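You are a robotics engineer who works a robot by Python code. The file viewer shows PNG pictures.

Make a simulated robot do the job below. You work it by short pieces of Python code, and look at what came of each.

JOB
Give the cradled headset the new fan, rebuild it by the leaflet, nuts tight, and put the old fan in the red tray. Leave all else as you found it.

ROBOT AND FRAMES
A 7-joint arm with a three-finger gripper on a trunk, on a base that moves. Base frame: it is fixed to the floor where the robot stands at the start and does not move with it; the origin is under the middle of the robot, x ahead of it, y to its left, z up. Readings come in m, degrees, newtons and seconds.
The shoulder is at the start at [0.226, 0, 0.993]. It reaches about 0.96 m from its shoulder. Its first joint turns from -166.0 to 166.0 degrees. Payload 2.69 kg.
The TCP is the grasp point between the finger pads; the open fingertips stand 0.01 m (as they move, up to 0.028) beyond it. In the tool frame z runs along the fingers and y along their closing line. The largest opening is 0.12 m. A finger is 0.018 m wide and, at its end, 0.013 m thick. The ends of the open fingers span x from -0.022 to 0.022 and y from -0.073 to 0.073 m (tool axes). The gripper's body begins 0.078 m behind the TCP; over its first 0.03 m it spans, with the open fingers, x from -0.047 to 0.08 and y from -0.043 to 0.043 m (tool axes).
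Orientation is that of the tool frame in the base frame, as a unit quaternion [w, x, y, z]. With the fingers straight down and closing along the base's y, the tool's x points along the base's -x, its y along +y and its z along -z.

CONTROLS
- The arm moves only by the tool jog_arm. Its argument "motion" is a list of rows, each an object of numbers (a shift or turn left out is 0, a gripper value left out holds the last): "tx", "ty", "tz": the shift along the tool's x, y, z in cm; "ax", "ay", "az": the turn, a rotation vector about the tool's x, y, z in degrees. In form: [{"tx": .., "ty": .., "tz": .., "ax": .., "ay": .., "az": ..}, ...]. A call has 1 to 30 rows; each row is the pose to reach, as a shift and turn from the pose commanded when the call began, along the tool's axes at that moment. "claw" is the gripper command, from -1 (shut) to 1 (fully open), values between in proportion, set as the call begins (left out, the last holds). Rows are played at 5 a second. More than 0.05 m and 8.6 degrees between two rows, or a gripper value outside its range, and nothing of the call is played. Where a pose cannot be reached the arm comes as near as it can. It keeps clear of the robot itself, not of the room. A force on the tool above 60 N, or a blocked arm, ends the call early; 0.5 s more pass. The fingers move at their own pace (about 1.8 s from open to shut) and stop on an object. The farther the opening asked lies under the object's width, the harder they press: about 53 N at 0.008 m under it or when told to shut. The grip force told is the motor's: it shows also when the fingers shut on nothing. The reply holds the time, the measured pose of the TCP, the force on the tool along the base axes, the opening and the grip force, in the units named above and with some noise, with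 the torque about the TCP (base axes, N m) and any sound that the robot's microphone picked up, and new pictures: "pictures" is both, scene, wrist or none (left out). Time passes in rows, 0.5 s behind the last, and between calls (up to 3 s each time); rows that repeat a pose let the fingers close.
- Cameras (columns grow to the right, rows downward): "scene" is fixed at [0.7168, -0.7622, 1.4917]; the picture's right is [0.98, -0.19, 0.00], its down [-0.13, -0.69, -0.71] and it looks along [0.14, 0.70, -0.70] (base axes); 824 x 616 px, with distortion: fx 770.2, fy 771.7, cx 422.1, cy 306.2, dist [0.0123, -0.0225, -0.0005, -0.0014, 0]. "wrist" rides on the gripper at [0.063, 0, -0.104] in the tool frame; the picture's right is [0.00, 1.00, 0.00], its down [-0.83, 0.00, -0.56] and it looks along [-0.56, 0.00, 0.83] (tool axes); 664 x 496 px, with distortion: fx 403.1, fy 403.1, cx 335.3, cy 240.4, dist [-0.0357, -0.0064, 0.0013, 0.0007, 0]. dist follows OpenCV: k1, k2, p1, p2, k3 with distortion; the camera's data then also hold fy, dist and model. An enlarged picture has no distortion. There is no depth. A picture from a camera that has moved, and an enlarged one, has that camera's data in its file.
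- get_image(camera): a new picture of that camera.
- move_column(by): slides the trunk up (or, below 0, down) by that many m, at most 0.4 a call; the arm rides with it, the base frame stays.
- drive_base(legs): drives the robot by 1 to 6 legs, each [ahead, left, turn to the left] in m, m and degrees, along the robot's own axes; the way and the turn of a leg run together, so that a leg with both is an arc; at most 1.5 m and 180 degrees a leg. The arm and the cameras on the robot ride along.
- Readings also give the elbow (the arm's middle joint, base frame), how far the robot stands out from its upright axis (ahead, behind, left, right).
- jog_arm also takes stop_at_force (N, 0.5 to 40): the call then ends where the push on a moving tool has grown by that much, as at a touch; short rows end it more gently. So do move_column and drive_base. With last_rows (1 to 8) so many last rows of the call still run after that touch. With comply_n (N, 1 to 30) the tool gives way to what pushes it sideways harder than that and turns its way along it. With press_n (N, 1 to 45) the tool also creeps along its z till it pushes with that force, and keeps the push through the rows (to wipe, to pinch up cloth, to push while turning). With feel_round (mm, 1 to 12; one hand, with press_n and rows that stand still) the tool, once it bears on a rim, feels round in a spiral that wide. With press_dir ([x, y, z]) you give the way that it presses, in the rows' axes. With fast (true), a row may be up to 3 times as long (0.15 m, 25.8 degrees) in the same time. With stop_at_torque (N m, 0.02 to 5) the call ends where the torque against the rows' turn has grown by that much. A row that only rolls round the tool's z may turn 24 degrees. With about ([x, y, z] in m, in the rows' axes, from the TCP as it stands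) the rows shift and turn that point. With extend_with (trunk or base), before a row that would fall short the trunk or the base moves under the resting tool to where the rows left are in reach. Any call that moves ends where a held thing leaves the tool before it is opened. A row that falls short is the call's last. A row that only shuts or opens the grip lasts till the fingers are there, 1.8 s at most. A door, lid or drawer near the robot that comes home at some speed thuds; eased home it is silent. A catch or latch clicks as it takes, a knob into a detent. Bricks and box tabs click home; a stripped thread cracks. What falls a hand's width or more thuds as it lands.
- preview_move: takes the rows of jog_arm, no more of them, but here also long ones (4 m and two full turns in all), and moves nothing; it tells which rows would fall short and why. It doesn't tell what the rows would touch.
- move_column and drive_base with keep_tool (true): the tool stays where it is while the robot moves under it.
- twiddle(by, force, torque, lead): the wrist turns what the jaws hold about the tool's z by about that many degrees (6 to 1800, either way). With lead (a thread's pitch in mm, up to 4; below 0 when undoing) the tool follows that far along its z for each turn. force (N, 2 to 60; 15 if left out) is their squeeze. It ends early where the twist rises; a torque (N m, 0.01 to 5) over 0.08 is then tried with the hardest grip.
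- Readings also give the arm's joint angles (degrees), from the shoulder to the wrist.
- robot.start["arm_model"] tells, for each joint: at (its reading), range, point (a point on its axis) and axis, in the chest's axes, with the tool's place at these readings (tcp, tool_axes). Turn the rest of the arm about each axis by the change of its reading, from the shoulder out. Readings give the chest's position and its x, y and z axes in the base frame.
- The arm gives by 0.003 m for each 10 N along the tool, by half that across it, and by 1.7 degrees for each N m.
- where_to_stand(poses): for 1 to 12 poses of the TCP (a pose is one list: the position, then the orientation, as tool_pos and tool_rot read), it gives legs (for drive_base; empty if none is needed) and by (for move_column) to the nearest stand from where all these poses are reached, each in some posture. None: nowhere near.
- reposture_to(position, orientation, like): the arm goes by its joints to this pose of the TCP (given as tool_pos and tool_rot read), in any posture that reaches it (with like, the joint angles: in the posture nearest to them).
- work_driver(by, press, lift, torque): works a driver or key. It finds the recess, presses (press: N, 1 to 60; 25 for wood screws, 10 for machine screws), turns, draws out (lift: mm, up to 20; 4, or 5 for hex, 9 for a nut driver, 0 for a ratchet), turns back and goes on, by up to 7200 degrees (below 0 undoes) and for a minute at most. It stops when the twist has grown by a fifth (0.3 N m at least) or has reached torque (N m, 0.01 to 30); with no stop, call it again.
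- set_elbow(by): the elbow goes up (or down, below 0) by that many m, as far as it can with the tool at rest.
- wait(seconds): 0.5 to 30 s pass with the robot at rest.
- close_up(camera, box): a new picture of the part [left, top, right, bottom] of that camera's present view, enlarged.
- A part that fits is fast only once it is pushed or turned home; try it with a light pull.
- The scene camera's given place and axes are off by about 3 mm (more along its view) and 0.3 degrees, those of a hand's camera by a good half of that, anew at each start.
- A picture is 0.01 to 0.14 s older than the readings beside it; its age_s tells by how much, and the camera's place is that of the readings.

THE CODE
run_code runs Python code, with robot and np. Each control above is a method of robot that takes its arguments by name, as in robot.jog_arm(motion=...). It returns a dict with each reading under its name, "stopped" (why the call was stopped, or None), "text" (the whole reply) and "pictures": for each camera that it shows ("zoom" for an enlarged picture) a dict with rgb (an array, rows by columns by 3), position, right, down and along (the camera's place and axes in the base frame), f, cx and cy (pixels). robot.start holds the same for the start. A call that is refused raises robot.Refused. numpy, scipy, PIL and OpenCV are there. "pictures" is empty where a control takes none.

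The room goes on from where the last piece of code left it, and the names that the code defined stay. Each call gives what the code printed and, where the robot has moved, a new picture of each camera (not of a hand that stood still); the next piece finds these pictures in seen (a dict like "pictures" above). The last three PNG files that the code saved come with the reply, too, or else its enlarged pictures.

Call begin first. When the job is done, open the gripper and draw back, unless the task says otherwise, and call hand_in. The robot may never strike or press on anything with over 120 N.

Request:
begin()

```text
The code runs in /workdir/runs/start0.
time: 0.0
tool_pos: [0.4749, 0.1931, 0.9702]
tool_rot: [0.0, 0.0, 1.0, 0.001]
contact_force: [0.3, 0.4, 0.6]
wrist_torque: [0.02, 0.01, 0.01]
width: 0.1201
grip_force: 0.0
joint angles: [-98.6, 94.0, 53.7, 127.6, 62.7, 115.2, 143.5]
elbow: [0.2003, 0.3579, 1.037]
trunk travel left (down, up): [-0.57, 0.043]
robot x, y, heading: [-0.0004, 0.0005, 0.2]
stands out: [0.527, 0.306, 0.429, 0.306]
chest position: [0.1264, -0.0001, 0.9938]
chest axes: [[1.0, 0.0, 0.0], [0.0, 1.0, 0.0], [0.0, 0.0, 1.0]]
at 0 s; pictures: scene, wrist
```

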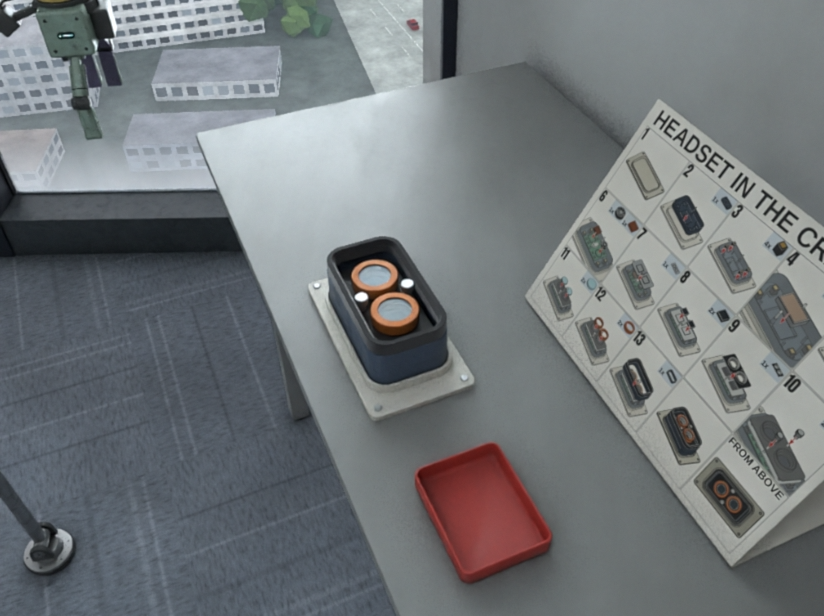

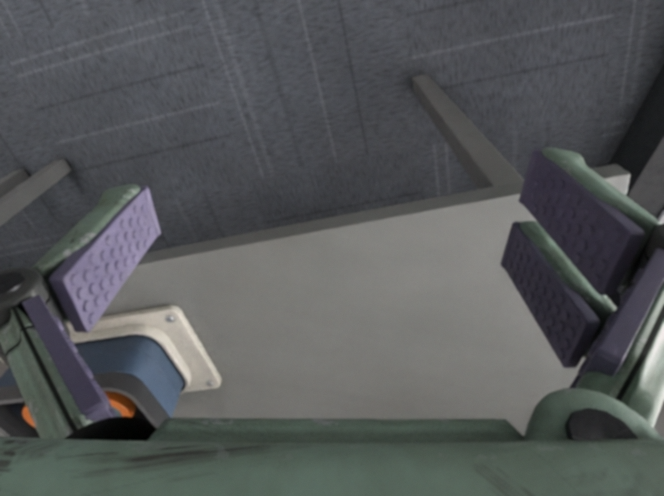

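```python
from PIL import Image
print(robot.start.keys())
print(robot.start['arm_model'])
def save(p,name):
    Image.fromarray(np.asarray(p['rgb']).astype(np.uint8)).save(name)
for i,b in enumerate([[520,90,824,330],[520,230,824,570],[290,220,490,430]]):
    r=robot.close_up(camera='scene',box=b)
    print(r['text'])
    save(r['pictures']['zoom'],f'z{i}.png')
    print(r['pictures']['zoom']['rgb'].shape)
```

```text
dict_keys(['stopped', 'text', 'time', 'tool_pos', 'tool_rot', 'contact_force', 'wrist_torque', 'width', 'grip_force', 'joint angles', 'elbow', 'trunk travel left (down, up)', 'robot x, y, heading', 'stands out', 'chest position', 'chest axes', 'pictures', 'arm_model'])
{'at': [-98.64, 93.96, 53.7, 127.63, 62.68, 115.16, 143.52], 'range': [[-164.0, 164.0], [-66.0, 124.0], [-147.0, 147.0], [2.0, 147.0], [-164.0, 164.0], [-115.0, 115.0], [-172.0, 172.0]], 'point': [[0.1, 0.0, 0.1], [0.1, 0.0, 0.0], [0.0838, 0.1065, 0.0075], [0.0744, 0.3579, 0.0457], [0.1713, 0.3252, 0.1094], [0.3494, 0.1934, 0.2135], [0.3494, 0.1934, 0.1435]], 'axis': [[0.0, 0.0, -1.0], [0.9886, 0.1502, 0.0], [-0.1499, 0.9863, 0.0691], [0.5769, 0.144, -0.804], [0.7274, -0.5383, 0.4255], [0.5949, 0.8038, 0.0], [0.0003, -0.0002, -1.0]], 'slides': [False, False, False, False, False, False, False], 'tcp': [0.3494, 0.1934, -0.0219], 'tool_axes': [[-1.0, 0.0003, -0.0003], [0.0003, 1.0, -0.0002], [0.0003, -0.0002, -1.0]]}
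2.56 times; it has an f, cx and cy of its own
(613, 824, 3)
1.81 times; it has an f, cx and cy of its own
(613, 824, 3)
2.93 times; it has an f, cx and cy of its own
(613, 824, 3)
at 0 s; pictures: z0.png, z1.png, z2.png
```

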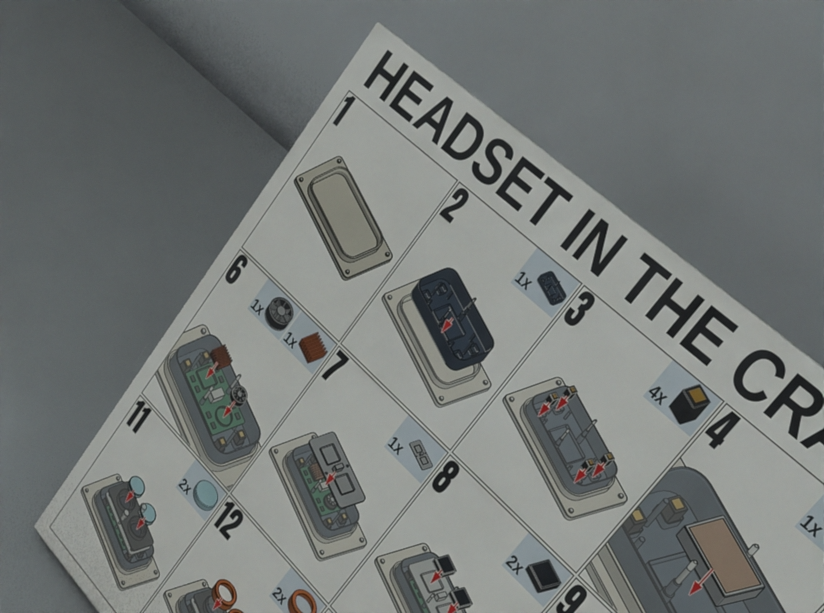

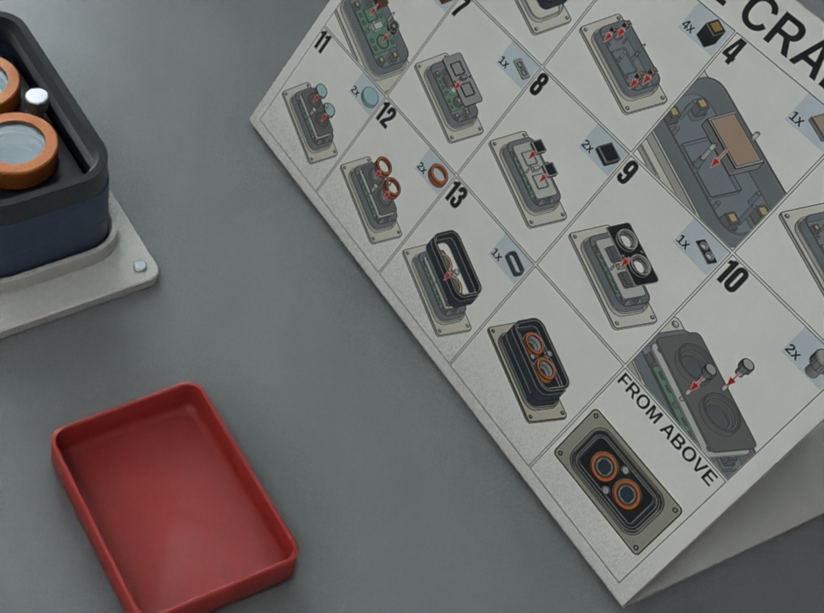

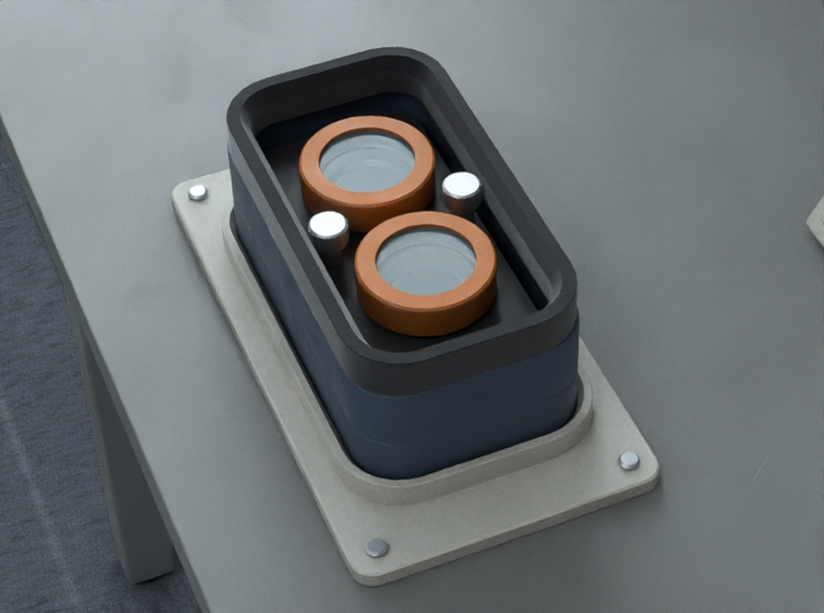

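```python
for i,b in enumerate([[560,190,700,295],[690,220,824,320],[690,270,824,380]]):
    r=robot.close_up(camera='scene',box=b)
    save(r['pictures']['zoom'],f'z{i}.png')
print({k:(v if k!='rgb' else None) for k,v in robot.start['pictures']['scene'].items()})
print({k:(v if k!='rgb' else None) for k,v in robot.start['pictures']['wrist'].items()})
```

```text
{'position': array([ 0.7168, -0.7622,  1.4917]), 'right': array([ 0.9814, -0.1922,  0.    ]), 'down': array([-0.1348, -0.6882, -0.7129]), 'along': array([ 0.137 ,  0.6996, -0.7013]), 'f': 770.2, 'cx': 422.1, 'cy': 306.2, 'fy': 771.7, 'dist': array([ 0.0123, -0.0225, -0.0005, -0.0014,  0.    ]), 'model': 'radial', 'age_s': 0.105, 'rgb': None}
{'position': array([0.4111, 0.1936, 1.0744]), 'right': array([-5.4e-03,  1.0e+00, -9.0e-04]), 'down': array([0.8318, 0.0049, 0.5552]), 'along': array([ 0.5552,  0.0022, -0.8318]), 'f': 403.1, 'cx': 335.3, 'cy': 240.4, 'fy': 403.1, 'dist': array([-0.0357, -0.0064,  0.0013,  0.0007,  0.    ]), 'model': 'radial', 'age_s': 0.043, 'rgb': None}
at 0 s; pictures: z0.png, z1.png, z2.png
```

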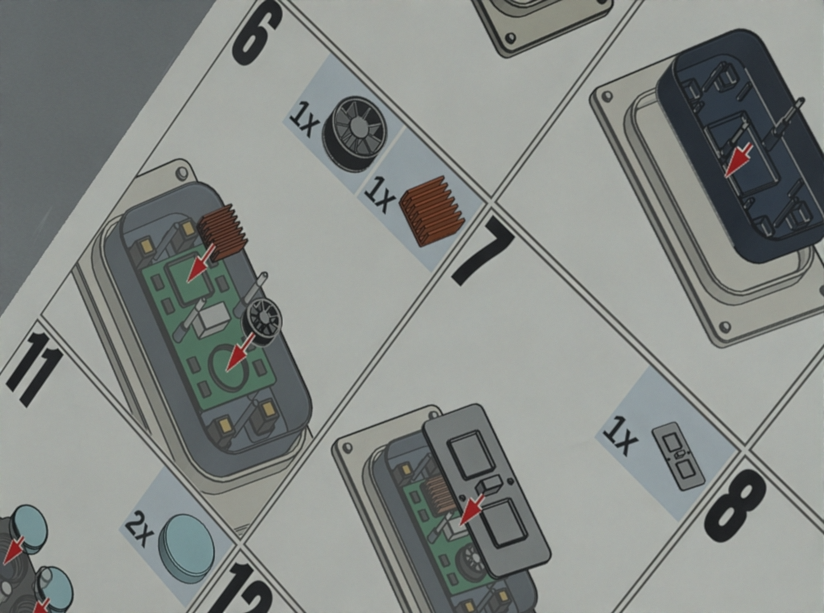

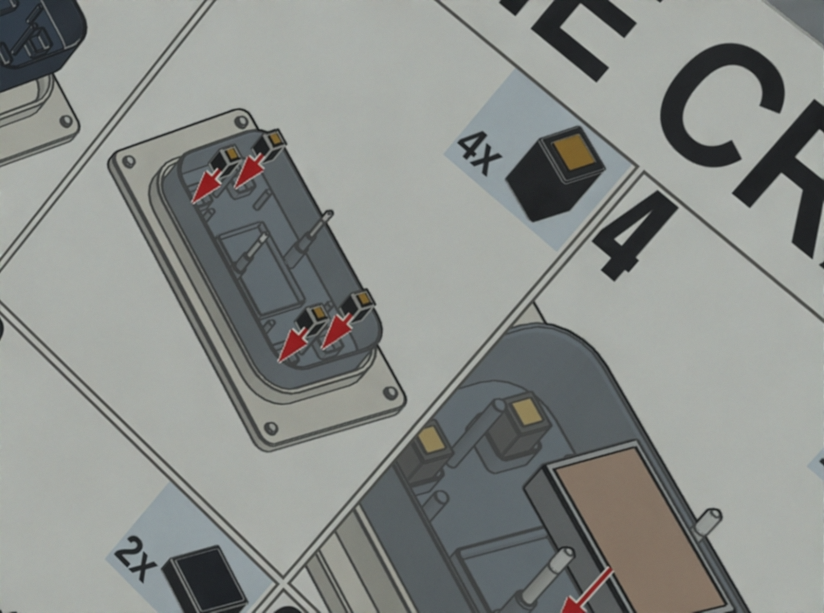

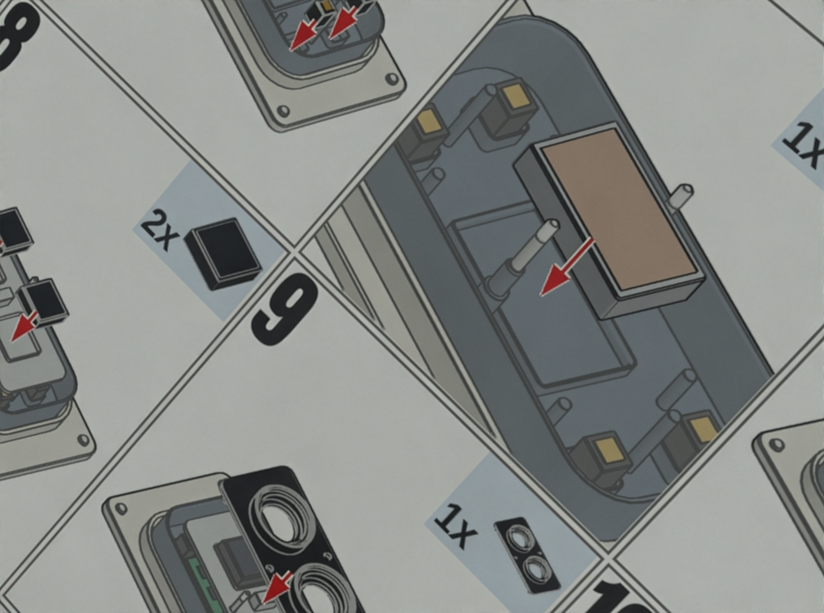

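```python
for i,b in enumerate([[535,255,675,360],[600,285,770,420],[690,370,824,540]]):
    r=robot.close_up(camera='scene',box=b)
    save(r['pictures']['zoom'],f'z{i}.png')
```

```text
at 0 s; pictures: z0.png, z1.png, z2.png
```

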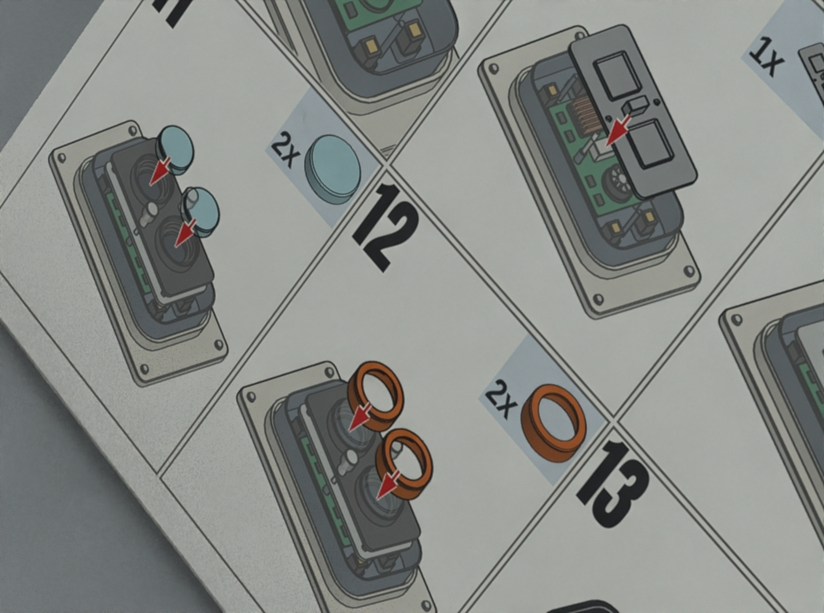

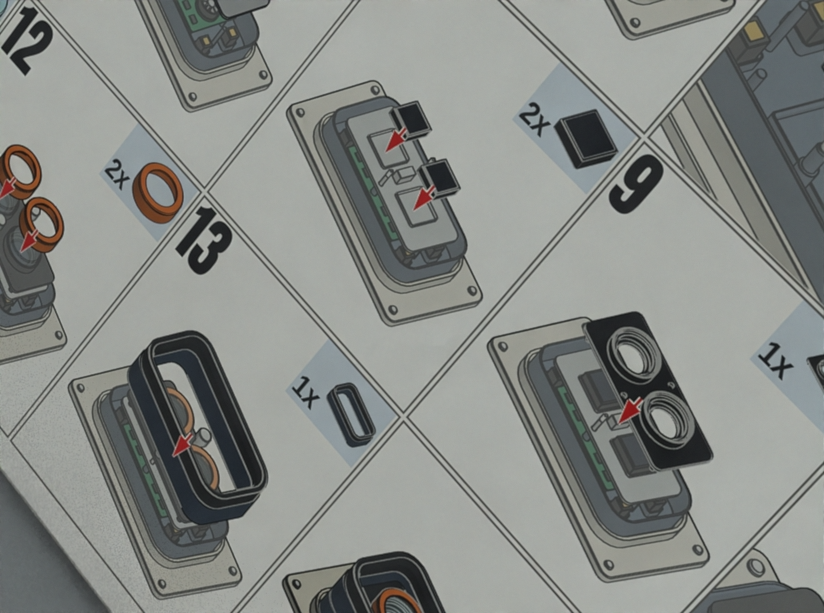

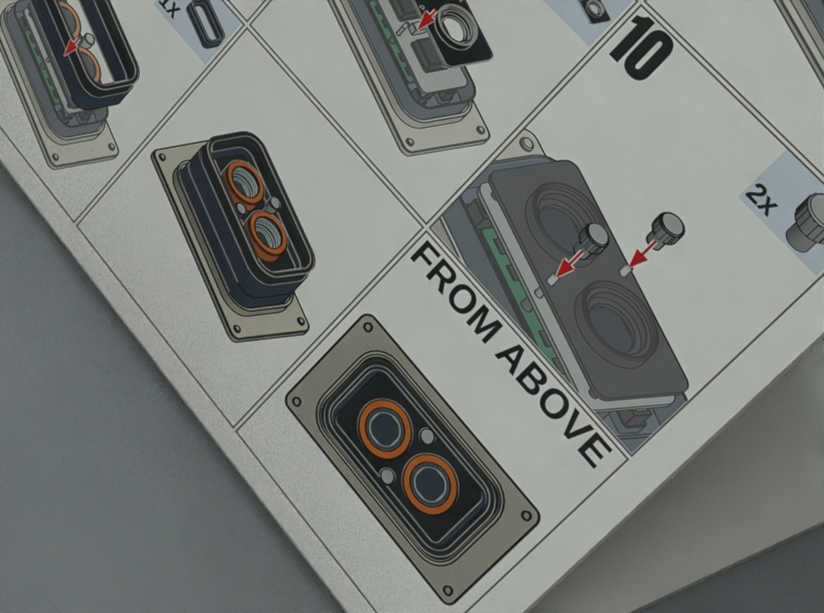

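```python
import cv2
from scipy.spatial.transform import Rotation as Rot
def ray(p,u,v):
    fy=p.get('fy',p['f'])
    K=np.array([[p['f'],0,p['cx']],[0,fy,p['cy']],[0,0,1.]])
    d=p.get('dist',None)
    if d is not None:
        x,y=cv2.undistortPoints(np.array([[[u,v]]],float),K,np.array(d,float))[0,0]
    else:
        x,y=(u-p['cx'])/p['f'],(v-p['cy'])/fy
    r=np.array(p['right'])*x+np.array(p['down'])*y+np.array(p['along'])
    return np.array(p['position'],float),r/np.linalg.norm(r)
def onz(p,u,v,z):
    o,r=ray(p,u,v); return o+r*(z-o[2])/r[2]
def tri(obs):
    A=np.zeros((3,3));b=np.zeros(3);L=[]
    for p,u,v in obs:
        o,r=ray(p,u,v);M=np.eye(3)-np.outer(r,r);A+=M;b+=M@o;L.append((o,M))
    X=np.linalg.solve(A,b)
    return X,[round(float(np.linalg.norm(M@(X-o)))*1000,2) for o,M in L]
def proj(p,X):
    X=np.atleast_2d(X)-np.array(p['position'])
    c=np.stack([X@np.array(p['right']),X@np.array(p['down']),X@np.array(p['along'])],1)
    fy=p.get('fy',p['f'])
    K=np.array([[p['f'],0,p['cx']],[0,fy,p['cy']],[0,0,1.]])
    d=p.get('dist',None)
    d=np.zeros(5) if d is None else np.array(d,float)
    return cv2.projectPoints(c.astype(float),np.zeros(3),np.zeros(3),K,d)[0][:,0]
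np.set_printoptions(precision=4,suppress=True)
S0=robot.start['pictures']['scene'];W0=robot.start['pictures']['wrist']
X,e=tri([(S0,317,286),(W0,171,318)]);print(X,e)
X2,e=tri([(S0,197,133),(W0,630,172)]);print(X2,e)
z=X[2]
for n,(u,v) in dict(s1=(317,286),s2=(465,378),s3=(378,408)).items(): print(n,onz(S0,u,v,z))
zt=X2[2]
for n,(u,v) in dict(t1=(197,133),t2=(527,63),t3=(398,615),r1=(417,470),r2=(495,445),r3=(551,540),r4=(467,582),l1=(527,298),l2=(730,566)).items(): print(n,onz(S0,u,v,zt))
```

```text
[0.7206 0.0218 0.7681] [4.42, 4.42]
[0.5536 0.4518 0.7625] [6.91, 6.91]
s1 [0.7239 0.0262 0.7681]
s2 [ 0.8857 -0.1732  0.7681]
s3 [ 0.7742 -0.1983  0.7681]
t1 [0.5569 0.4624 0.7625]
t2 [1.1956 0.5987 0.7625]
t3 [ 0.7557 -0.444   0.7625]
r1 [ 0.804  -0.2877  0.7625]
r2 [ 0.8976 -0.272   0.7625]
r3 [ 0.9239 -0.3973  0.7625]
r4 [ 0.8283 -0.4246  0.7625]
l1 [ 1.0029 -0.0466  0.7625]
l2 [ 1.0919 -0.4593  0.7625]
at 0 s; pictures: none, as the robot has not moved
```

```python
last=robot.start
def q2R(q): return Rot.from_quat([q[1],q[2],q[3],q[0]]).as_matrix()
def R2q(R):
    q=Rot.from_matrix(R).as_quat(); return [float(q[3]),float(q[0]),float(q[1]),float(q[2])]
def pose(r=None):
    r=r or last
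    return np.array(r['tool_pos'],float),q2R(r['tool_rot'])
def Rz(a): return Rot.from_euler('z',a,degrees=True).as_matrix()
RD=np.array([[-1,0,0],[0,1,0],[0,0,-1.]])
def down(yaw=0,tilt=0):
    # tilt>0: fingers lean toward tool +x (camera looks more straight down)
    return Rz(yaw)@RD@Rot.from_euler('y',tilt,degrees=True).as_matrix()
def brief(r):
    p,R=pose(r)
    yaw=np.degrees(np.arctan2(-R[0,1],R[1,1]))
    print('t',r['time'],'pos',p,'yaw %.1f'%yaw,'zax',R[:,2],'F',r['contact_force'],'T',r['wrist_torque'],'w',r['width'],'g',r['grip_force'],'stop',r['stopped'])
def rows_to(p1,R1,step=0.03,astep=6,p0=None,R0=None,n=None):
    if p0 is None: p0,R0=pose()
    if R1 is None: R1=R0
    d=R0.T@(np.array(p1)-p0)*100
    rv=Rot.from_matrix(R0.T@R1).as_rotvec(degrees=True)
    if n is None: n=int(max(1,np.ceil(np.linalg.norm(d)/100/step),np.ceil(np.linalg.norm(rv)/astep)))
    return [dict(tx=float(d[0]*k/n),ty=float(d[1]*k/n),tz=float(d[2]*k/n),ax=float(rv[0]*k/n),ay=float(rv[1]*k/n),az=float(rv[2]*k/n)) for k in range(1,n+1)]
def jog(rows,quiet=False,**kw):
    global last
    r=robot.jog_arm(motion=rows,**kw); last=r
    if not quiet: brief(r)
    for line in r['text'].split('\n'):
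        if not any(line.startswith(k) for k in ['time','tool_pos','tool_rot','contact_force','wrist_torque','width','grip_force','joint angles','elbow','trunk travel','robot x','stands out','chest']): 
            if line.strip(): print('   >',line)
    return r
def goto(p1,R1=None,step=0.03,astep=6,hold=1,**kw):
    if R1 is None: R1=pose()[1]
    while True:
        rows=rows_to(p1,R1,step,astep)
        if len(rows)+hold>30:
            r=jog(rows[:28],**kw)
            if r['stopped']: return r
            continue
        return jog(rows+[rows[-1]]*hold,**kw)
def prev(p1,R1):
    r=robot.preview_move(motion=rows_to(p1,R1,n=10)); print(r['text'])
prev([0.5,0.1,1.15],down(0))
r=goto([0.5,0.1,1.15],down(0))
print(r['text'])
```

```text
would fall short: row 7, 8, 9, 10 (row 7: the arm would meet the robot's body; short by 0.008 m and 0.0 degrees; another posture of the arm reaches the last pose; with extend_with the robot looks for a place from which the rows are in reach)
t 1.4 pos [0.4942 0.1315 1.0926] yaw -0.0 zax [ 0.     0.002 -1.   ] F [-1.0, -0.9, 0.0] T [-0.02, -0.01, 0.04] w 0.1201 g 0.0 stop None
   > out of reach, approached as far as the arm can: row 5 (row 5: the arm would meet the robot's body; short by 0.01 m and 0.0 degrees)
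   > joints allow a turn about the tool's z of: [30.0, 0.0]
time: 1.4
tool_pos: [0.4942, 0.1315, 1.0926]
tool_rot: [0.0, 0.0, 1.0, 0.001]
contact_force: [-1.0, -0.9, 0.0]
wrist_torque: [-0.02, -0.01, 0.04]
width: 0.1201
grip_force: 0.0
joint angles: [-92.2, 112.7, 46.1, 114.8, 47.1, 114.7, 138.4]
elbow: [0.2378, 0.3236, 1.155]
out of reach, approached as far as the arm can: row 5 (row 5: the arm would meet the robot's body; short by 0.01 m and 0.0 degrees)
joints allow a turn about the tool's z of: [30.0, 0.0]
trunk travel left (down, up): [-0.57, 0.043]
robot x, y, heading: [-0.0004, 0.0005, 0.2]
stands out: [0.544, 0.306, 0.4, 0.306]
chest position: [0.1259, -0.0002, 0.993]
chest axes: [[1.0, 0.0, 0.0002], [0.0, 1.0, 0.0], [-0.0002, 0.0, 1.0]]
at 1 s; pictures: scene, wrist
```

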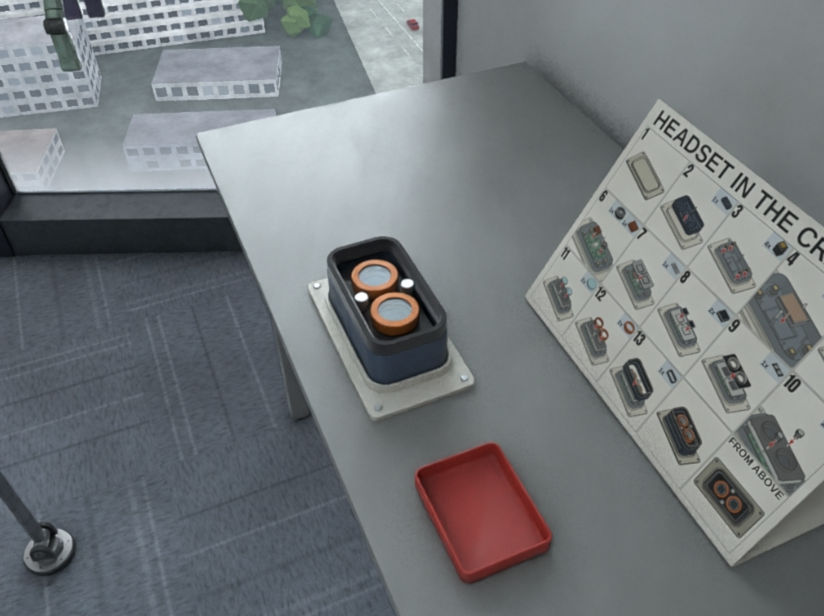

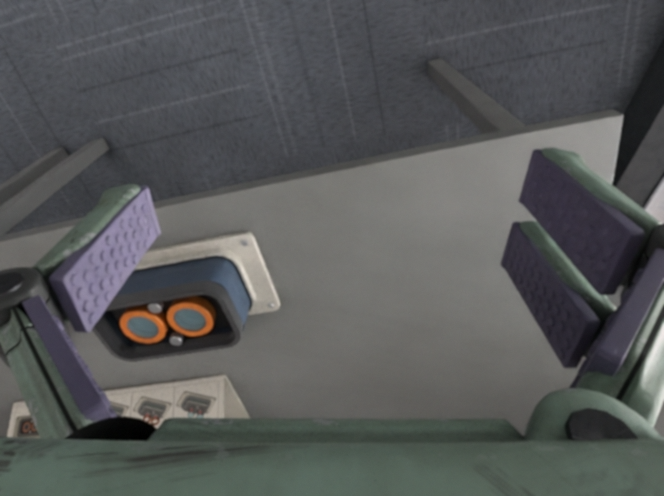

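```python
print(onz(S0,50,548,0))
prev([0.62,-0.2,1.08],down(0,-10))
r=goto([0.62,-0.2,1.08],down(0,-10))
print(r['joint angles'],r['elbow'])
```

```text
[ 0.1074  0.169  -0.    ]
every row is in reach
t 4.5 pos [ 0.6168 -0.1987  1.0804] yaw 0.1 zax [ 0.1714 -0.0018 -0.9852] F [0.0, -0.6, 0.1] T [0.01, 0.02, -0.01] w 0.1201 g 0.0 stop None
   > joints allow a turn about the tool's z of: [70.0, -270.0]
[-31.5, 120.0, 63.3, 100.6, 64.0, 105.2, 100.6] [0.5004, 0.1334, 1.1878]
at 4 s; pictures: scene, wrist
```

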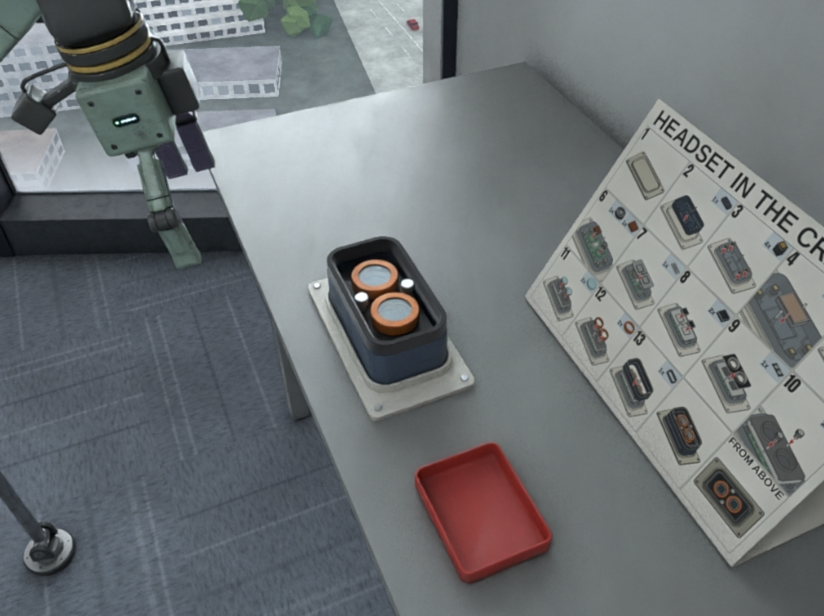

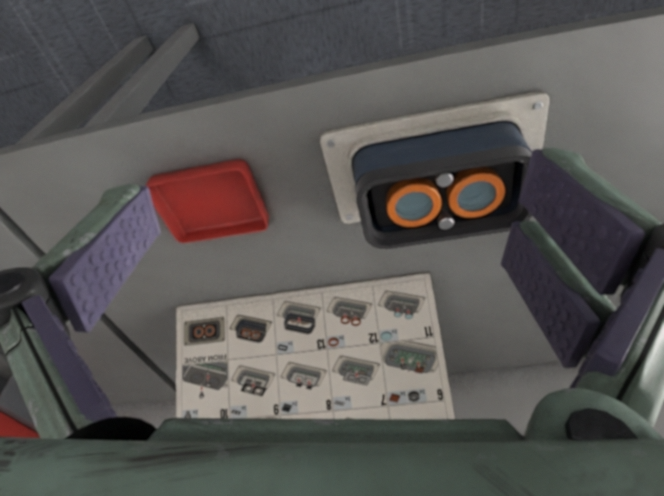

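```python
prev([0.64,-0.35,1.08],down(-50,-15))
r=goto([0.64,-0.35,1.08],down(-50,-15))
print(r['joint angles'],r['elbow'])
```

```text
every row is in reach
t 6.8 pos [ 0.6398 -0.3508  1.0803] yaw -50.0 zax [ 0.1704 -0.1977 -0.9653] F [-0.4, 0.3, -0.1] T [-0.03, 0.02, -0.02] w 0.1201 g 0.1 stop None
   > joints allow a turn about the tool's z of: [20.0, -320.0]
[-9.4, 114.5, 67.1, 85.9, 74.4, 100.1, 146.1] [0.5498, 0.0213, 1.1586]
at 7 s; pictures: scene, wrist
```

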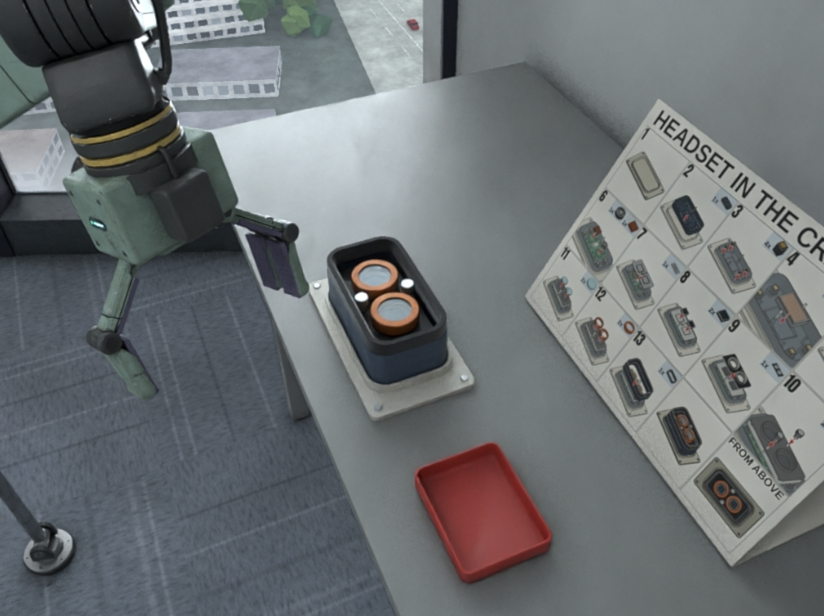

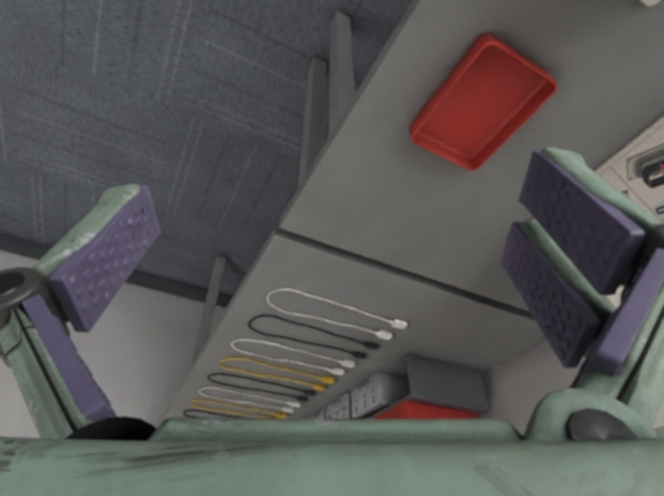

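```python
def wz(box=None,name='w.png',rot=True):
    if box is None:
        p=robot.get_image(camera='wrist')['pictures']['wrist']
    else:
        p=robot.close_up(camera='wrist',box=box)['pictures']['zoom']
    a=np.asarray(p['rgb'])
    if name: Image.fromarray(a[::-1,::-1] if rot else a).save(name)
    return p
def sz(box,name='s.png'):
    p=robot.close_up(camera='scene',box=box)['pictures']['zoom']
    if name: save(p,name)
    return p
r=goto([0.64,-0.35,1.15],down(-50,-35))
print(r['joint angles'],r['elbow'])
p=wz([160,150,520,420],'w0.png')
```

```text
t 8.1 pos [ 0.6411 -0.3508  1.1497] yaw -50.1 zax [ 0.3685 -0.4456 -0.8159] F [0.1, -0.1, -0.9] T [-0.04, -0.01, -0.03] w 0.1201 g 0.1 stop None
   > joints allow a turn about the tool's z of: [30.0, -310.0]
[-15.9, 112.5, 55.3, 95.2, 84.2, 92.1, 142.4] [0.5472, 0.0596, 1.1526]
at 8 s; pictures: scene, wrist, w0.png
```

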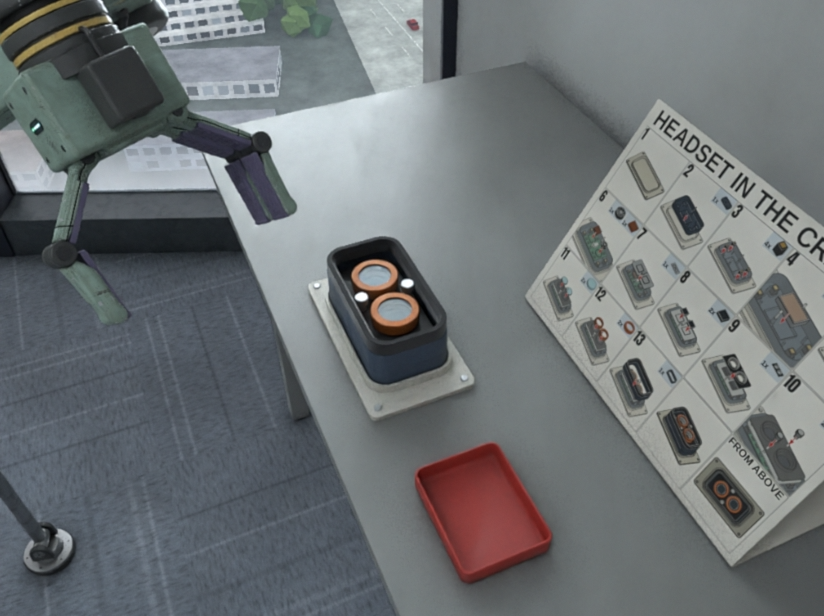

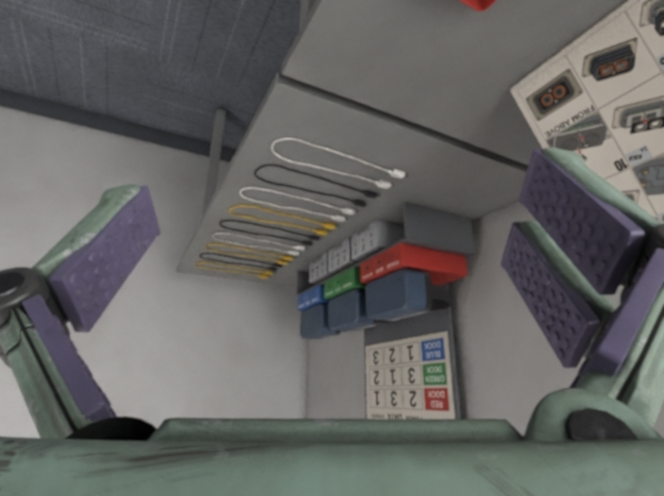

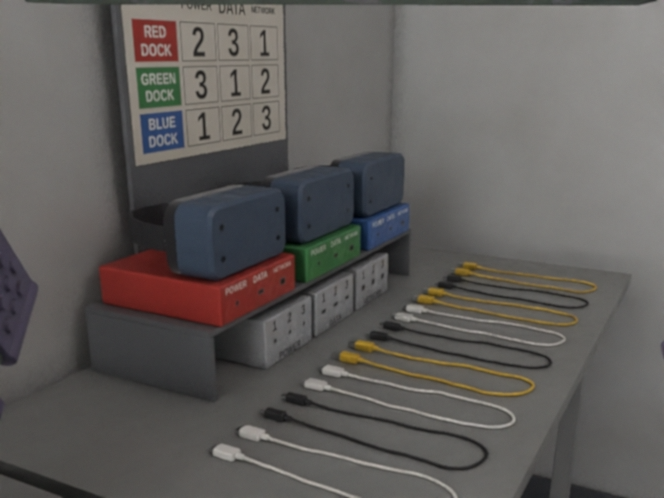

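```python
prev([0.70,-0.28,1.15],down(10,-20))
r=goto([0.70,-0.28,1.15],down(10,-20))
print(r['joint angles'],r['elbow'])
```

```text
every row is in reach
t 10.7 pos [ 0.6997 -0.279   1.1507] yaw 10.0 zax [ 0.3332  0.0589 -0.941 ] F [0.0, 0.1, 0.4] T [0.01, 0.02, -0.02] w 0.1201 g 0.0 stop None
   > joints allow a turn about the tool's z of: [70.0, -270.0]
[-8.5, 123.8, 70.8, 72.8, 81.5, 112.6, 101.6] [0.5218, 0.0105, 1.2036]
at 11 s; pictures: scene, wrist
```

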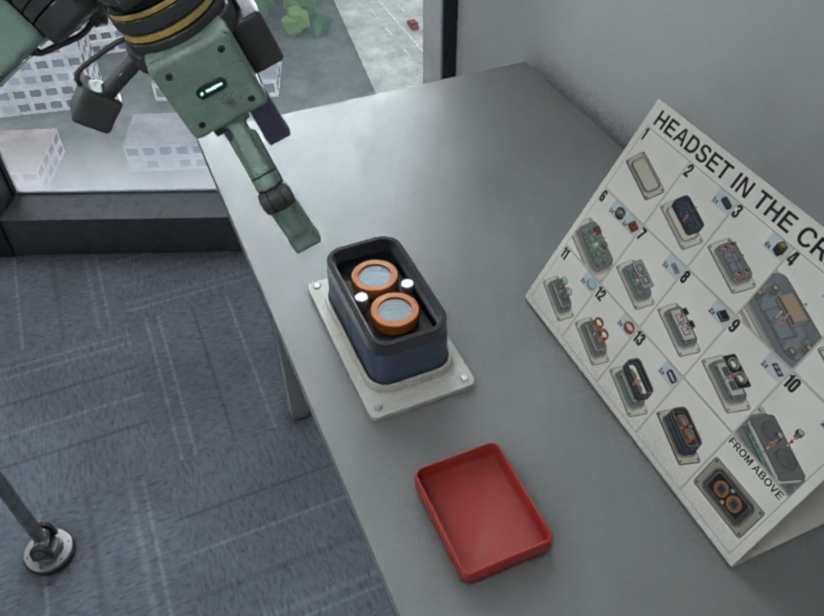

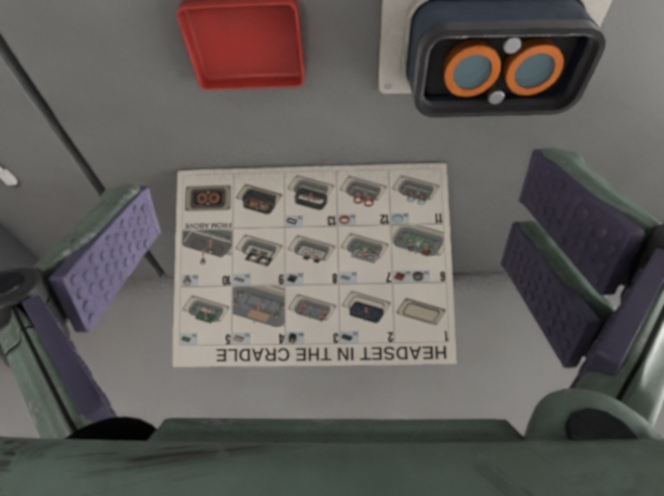

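```python
p=wz([165,155,465,375],'w0.png')
p=wz([165,220,295,350],'w1.png')
p=wz([330,220,460,320],'w2.png')
```

```text
at 11 s; pictures: w0.png, w1.png, w2.png
```

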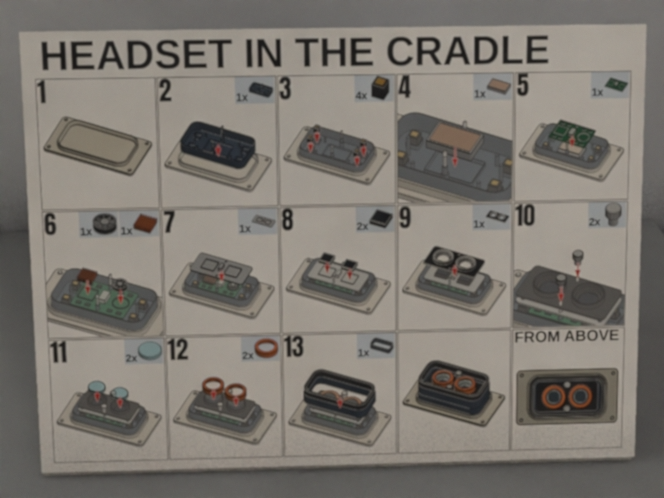

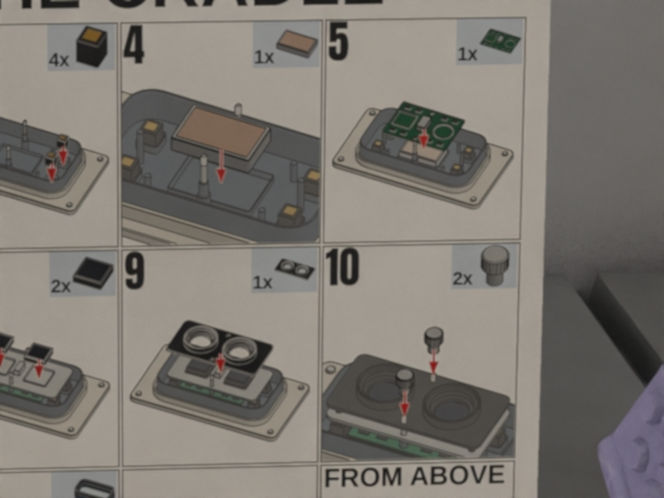

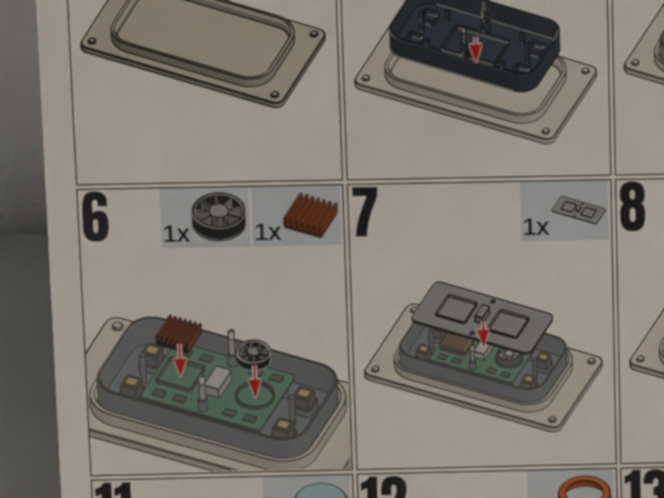

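```python
prev([0.65,0.15,1.15],down(70,-35))
r=goto([0.65,0.15,1.15],down(70,-35))
print(r['joint angles'],r['elbow'])
p=wz(None,'w0.png')
```

```text
would fall short: row 2, 3, 4, 5, 6, 7, 8, 9, 10 (row 2: joint 2, 6 at its end (1 is at the shoulder); short by 0.021 m and 3.0 degrees; another posture of the arm reaches the last pose; with extend_with the robot looks for a place from which the rows are in reach)
t 11.8 pos [ 0.6934 -0.2041  1.1477] yaw 20.5 zax [ 0.3569  0.1437 -0.923 ] F [0.1, -1.0, -0.1] T [0.02, 0.02, 0.03] w 0.1201 g 0.1 stop None
   > out of reach, approached as far as the arm can: row 3 (row 3: joint 2, 6 at its end (1 is at the shoulder); short by 0.009 m and 2.0 degrees)
   > joints allow a turn about the tool's z of: [80.0, -260.0]
[-20.2, 123.6, 66.3, 83.3, 81.0, 115.1, 92.5] [0.5089, 0.07, 1.2035]
at 12 s; pictures: scene, wrist, w0.png
```

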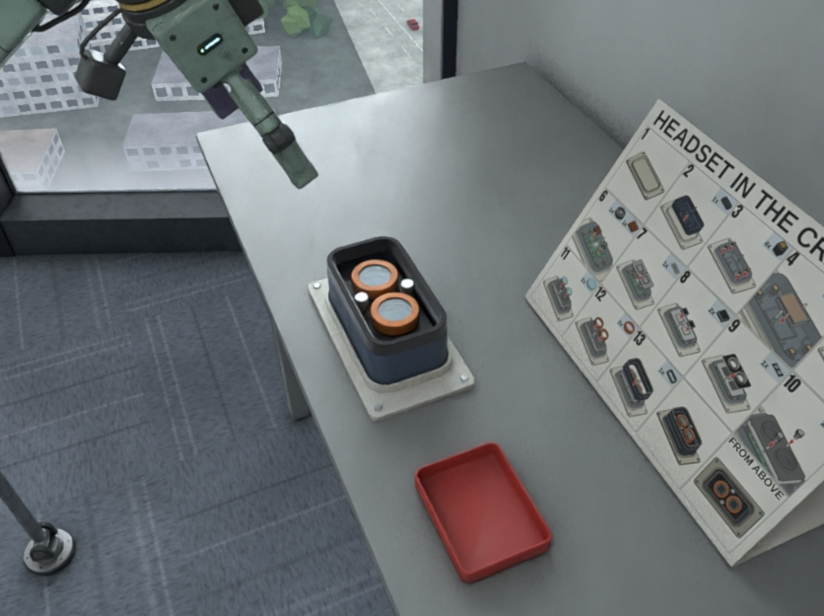

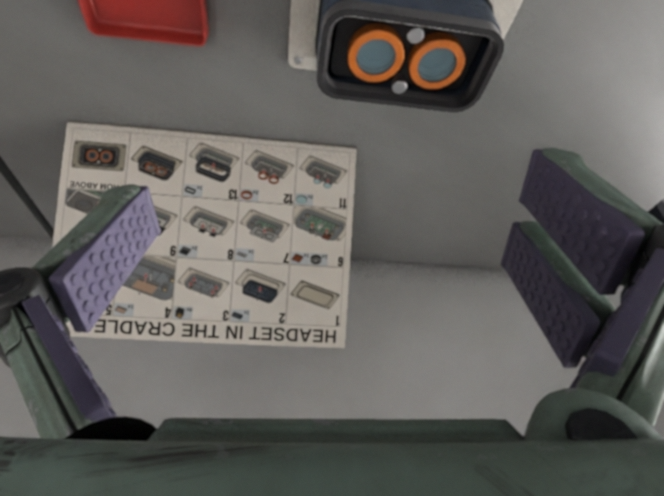

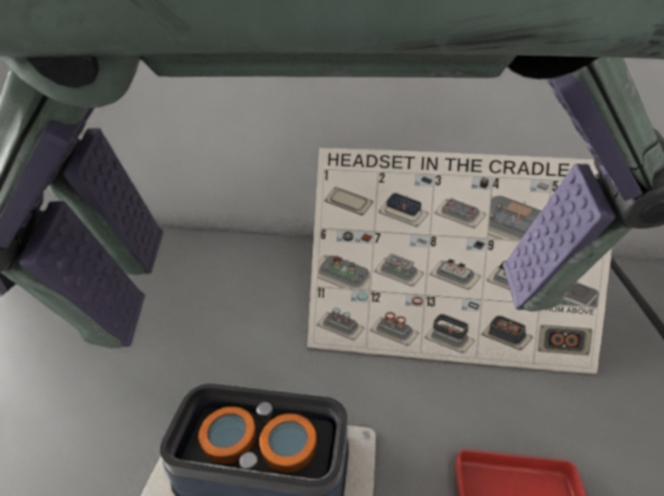

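```python
AM=robot.start['arm_model']
q0=np.array(AM['at']);PT=np.array(AM['point']);AX=np.array(AM['axis']);AX/=np.linalg.norm(AX,axis=1)[:,None]
RNG=np.array(AM['range'])
def fk(q,chest=None,pts=False):
    chest=np.array(last['chest position']) if chest is None else chest
    C=np.array(last['chest axes']).T
    R=np.eye(3);t=np.zeros(3);P=[]
    for i in range(7):
        P.append(chest+C@(R@PT[i]+t))
        Ri=Rot.from_rotvec(AX[i]*np.radians(q[i]-q0[i])).as_matrix()
        t=t+R@(PT[i]-Ri@PT[i]);R=R@Ri
    p=chest+C@(R@np.array(AM['tcp'])+t);Rt=C@R@np.array(AM['tool_axes']).T
    return (p,Rt,np.array(P)) if pts else (p,Rt)
print(fk(last['joint angles'],pts=True),pose())
from scipy.optimize import least_squares
def ik(p,R,seed,w=0.002):
    def f(q):
        a,B=fk(q)
        return np.r_[(a-p)*10,Rot.from_matrix(B@R.T).as_rotvec()*2,w*(q-RNG.mean(1))/(RNG[:,1]-RNG[:,0])*2]
    s=least_squares(f,np.clip(seed,RNG[:,0]+1,RNG[:,1]-1),bounds=(RNG[:,0],RNG[:,1]))
    return s.x,np.linalg.norm(s.fun[:6])
for uv in [(100,253),(230,250),(5,255)]: print(onz(S0,*uv,0))
for yaw in [12,102,192,-78]:
    q,e=ik(np.array([0.805,-0.075,0.85]),down(yaw),np.array(last['joint angles']));print(yaw,q.round(0),e)
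```

```text
(array([ 0.6946, -0.2048,  1.1471]), array([[-0.8665, -0.3485,  0.3573],
       [-0.3177,  0.9372,  0.1437],
       [-0.3849,  0.011 , -0.9229]]), array([[ 0.2271, -0.0003,  1.0925],
       [ 0.2271, -0.0003,  0.9925],
       [ 0.3115,  0.0307,  1.0523],
       [ 0.5123,  0.0701,  1.2035],
       [ 0.5621, -0.0192,  1.2673],
       [ 0.6105, -0.2387,  1.3643],
       [ 0.6355, -0.2286,  1.2997]])) (array([ 0.6934, -0.2041,  1.1477]), array([[-0.8664, -0.3494,  0.3569],
       [-0.3187,  0.9369,  0.1437],
       [-0.3845,  0.0108, -0.923 ]]))
[0.1158 1.1288 0.    ]
[0.4928 1.0694 0.    ]
[-0.1575  1.1728  0.    ]
12 [-33.  93.  79.  82.  89. 101. 119.] 1.0089954966383121e-06
102 [-33.  93.  79.  82.  89. 101.  29.] 8.818406792639454e-07
192 [-33.  93.  80.  82.  88. 101. -61.] 9.712757117788928e-07
-78 [-38. 108.  94. 103.  90.  81. 172.] 0.9995463983373591
at 12 s; pictures: none, as the robot has not moved
```

```python
r=goto([0.66,-0.25,1.08],down(20,-10))
r=goto([0.66,-0.25,1.08],down(110,0),astep=8)
print(r['joint angles'])
prev([0.62,-0.5,1.12],down(100,70))
```

```text
t 13.1 pos [ 0.6585 -0.2472  1.0812] yaw 19.9 zax [ 0.1652  0.0613 -0.9843] F [0.2, 0.5, -1.0] T [-0.01, 0.02, -0.01] w 0.1201 g 0.0 stop None
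   > joints allow a turn about the tool's z of: [90.0, -250.0]
t 16.0 pos [ 0.6601 -0.2509  1.0789] yaw 110.0 zax [-0.0043  0.0079 -1.    ] F [0.2, 0.5, -0.8] T [-0.02, 0.01, 0.02] w 0.1201 g 0.2 stop None
   > joints allow a turn about the tool's z of: [170.0, -170.0]
[-17.3, 120.3, 74.2, 80.3, 61.0, 108.8, -2.2]
every row is in reach
at 16 s; pictures: scene, wrist
```

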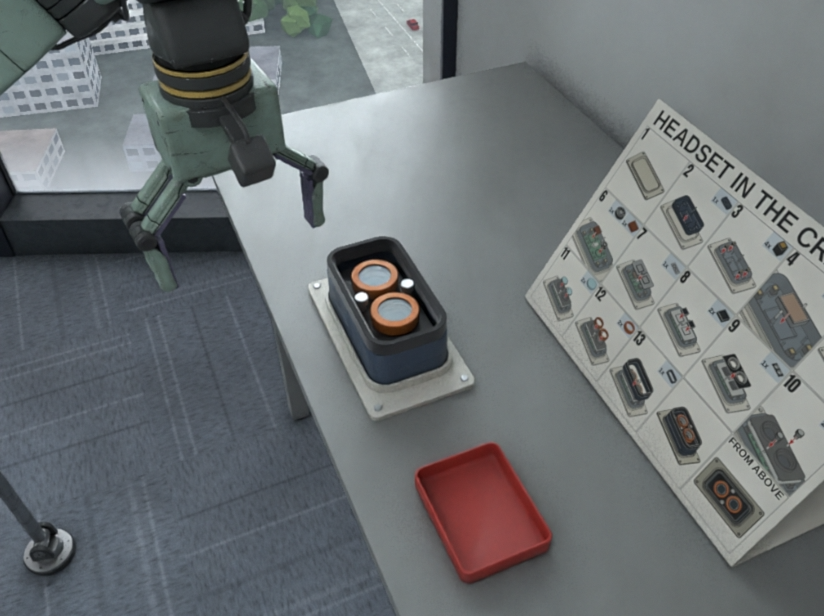

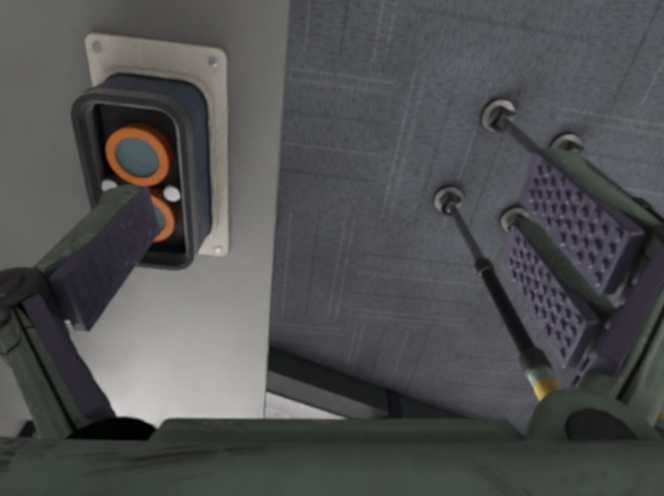

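```python
r=goto([0.60,-0.5,1.15],down(100,95),astep=7)
print(r['joint angles'])
p=wz(None,'w0.png',rot=False)
prev([0.35,-0.55,1.15],down(40,100))
```

```text
t 19.4 pos [ 0.5997 -0.5003  1.1512] yaw 100.2 zax [ 0.1769 -0.9799  0.0919] F [0.3, 0.1, -1.4] T [0.0, 0.0, 0.0] w 0.1201 g 0.0 stop None
   > joints allow a turn about the tool's z of: [260.0, -220.0]
[-11.9, 80.1, 61.4, 114.6, 130.2, 31.7, -36.6]
every row is in reach
at 19 s; pictures: scene, wrist, w0.png
```

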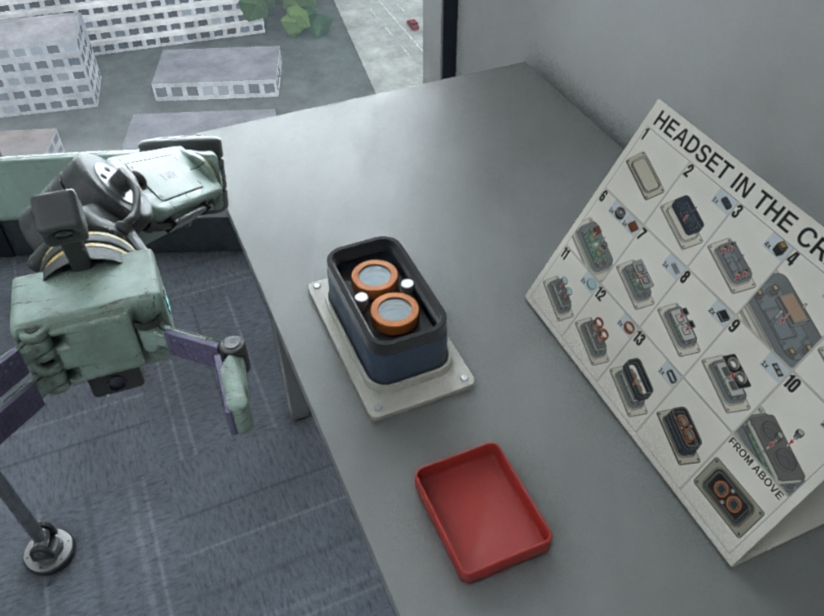

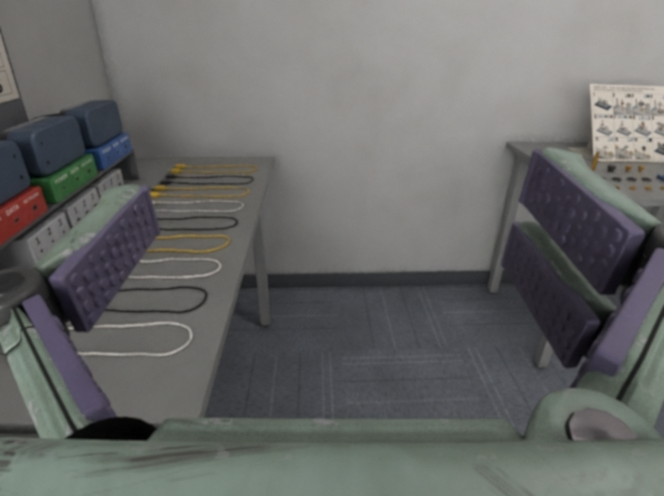

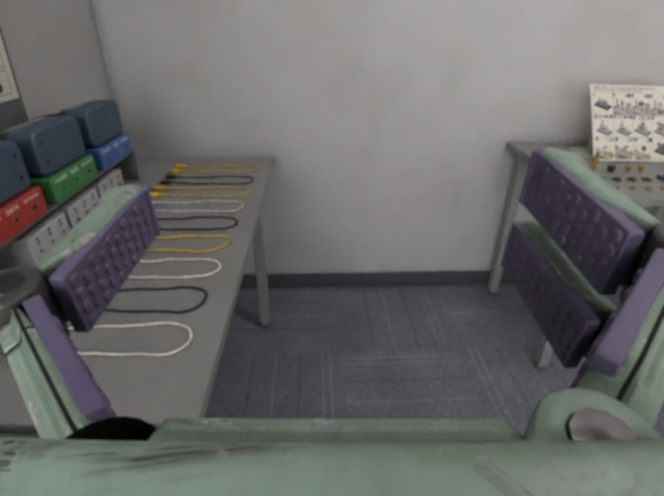

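```python
r=goto([0.35,-0.55,1.15],down(50,100),astep=7)
print(r['joint angles'])
p=wz([160,30,520,300],'w0.png',rot=False)
prev([0.1,-0.55,1.15],down(0,100))
```

```text
t 21.7 pos [ 0.3494 -0.548   1.1499] yaw 49.7 zax [-0.6373 -0.7508  0.1738] F [-0.1, -0.1, -0.4] T [-0.01, -0.02, 0.02] w 0.1201 g 0.1 stop None
   > joints allow a turn about the tool's z of: [150.0, -300.0]
[9.7, 70.1, 55.8, 109.3, 60.8, 33.6, 31.3]
every row is in reach
at 22 s; pictures: scene, wrist, w0.png
```

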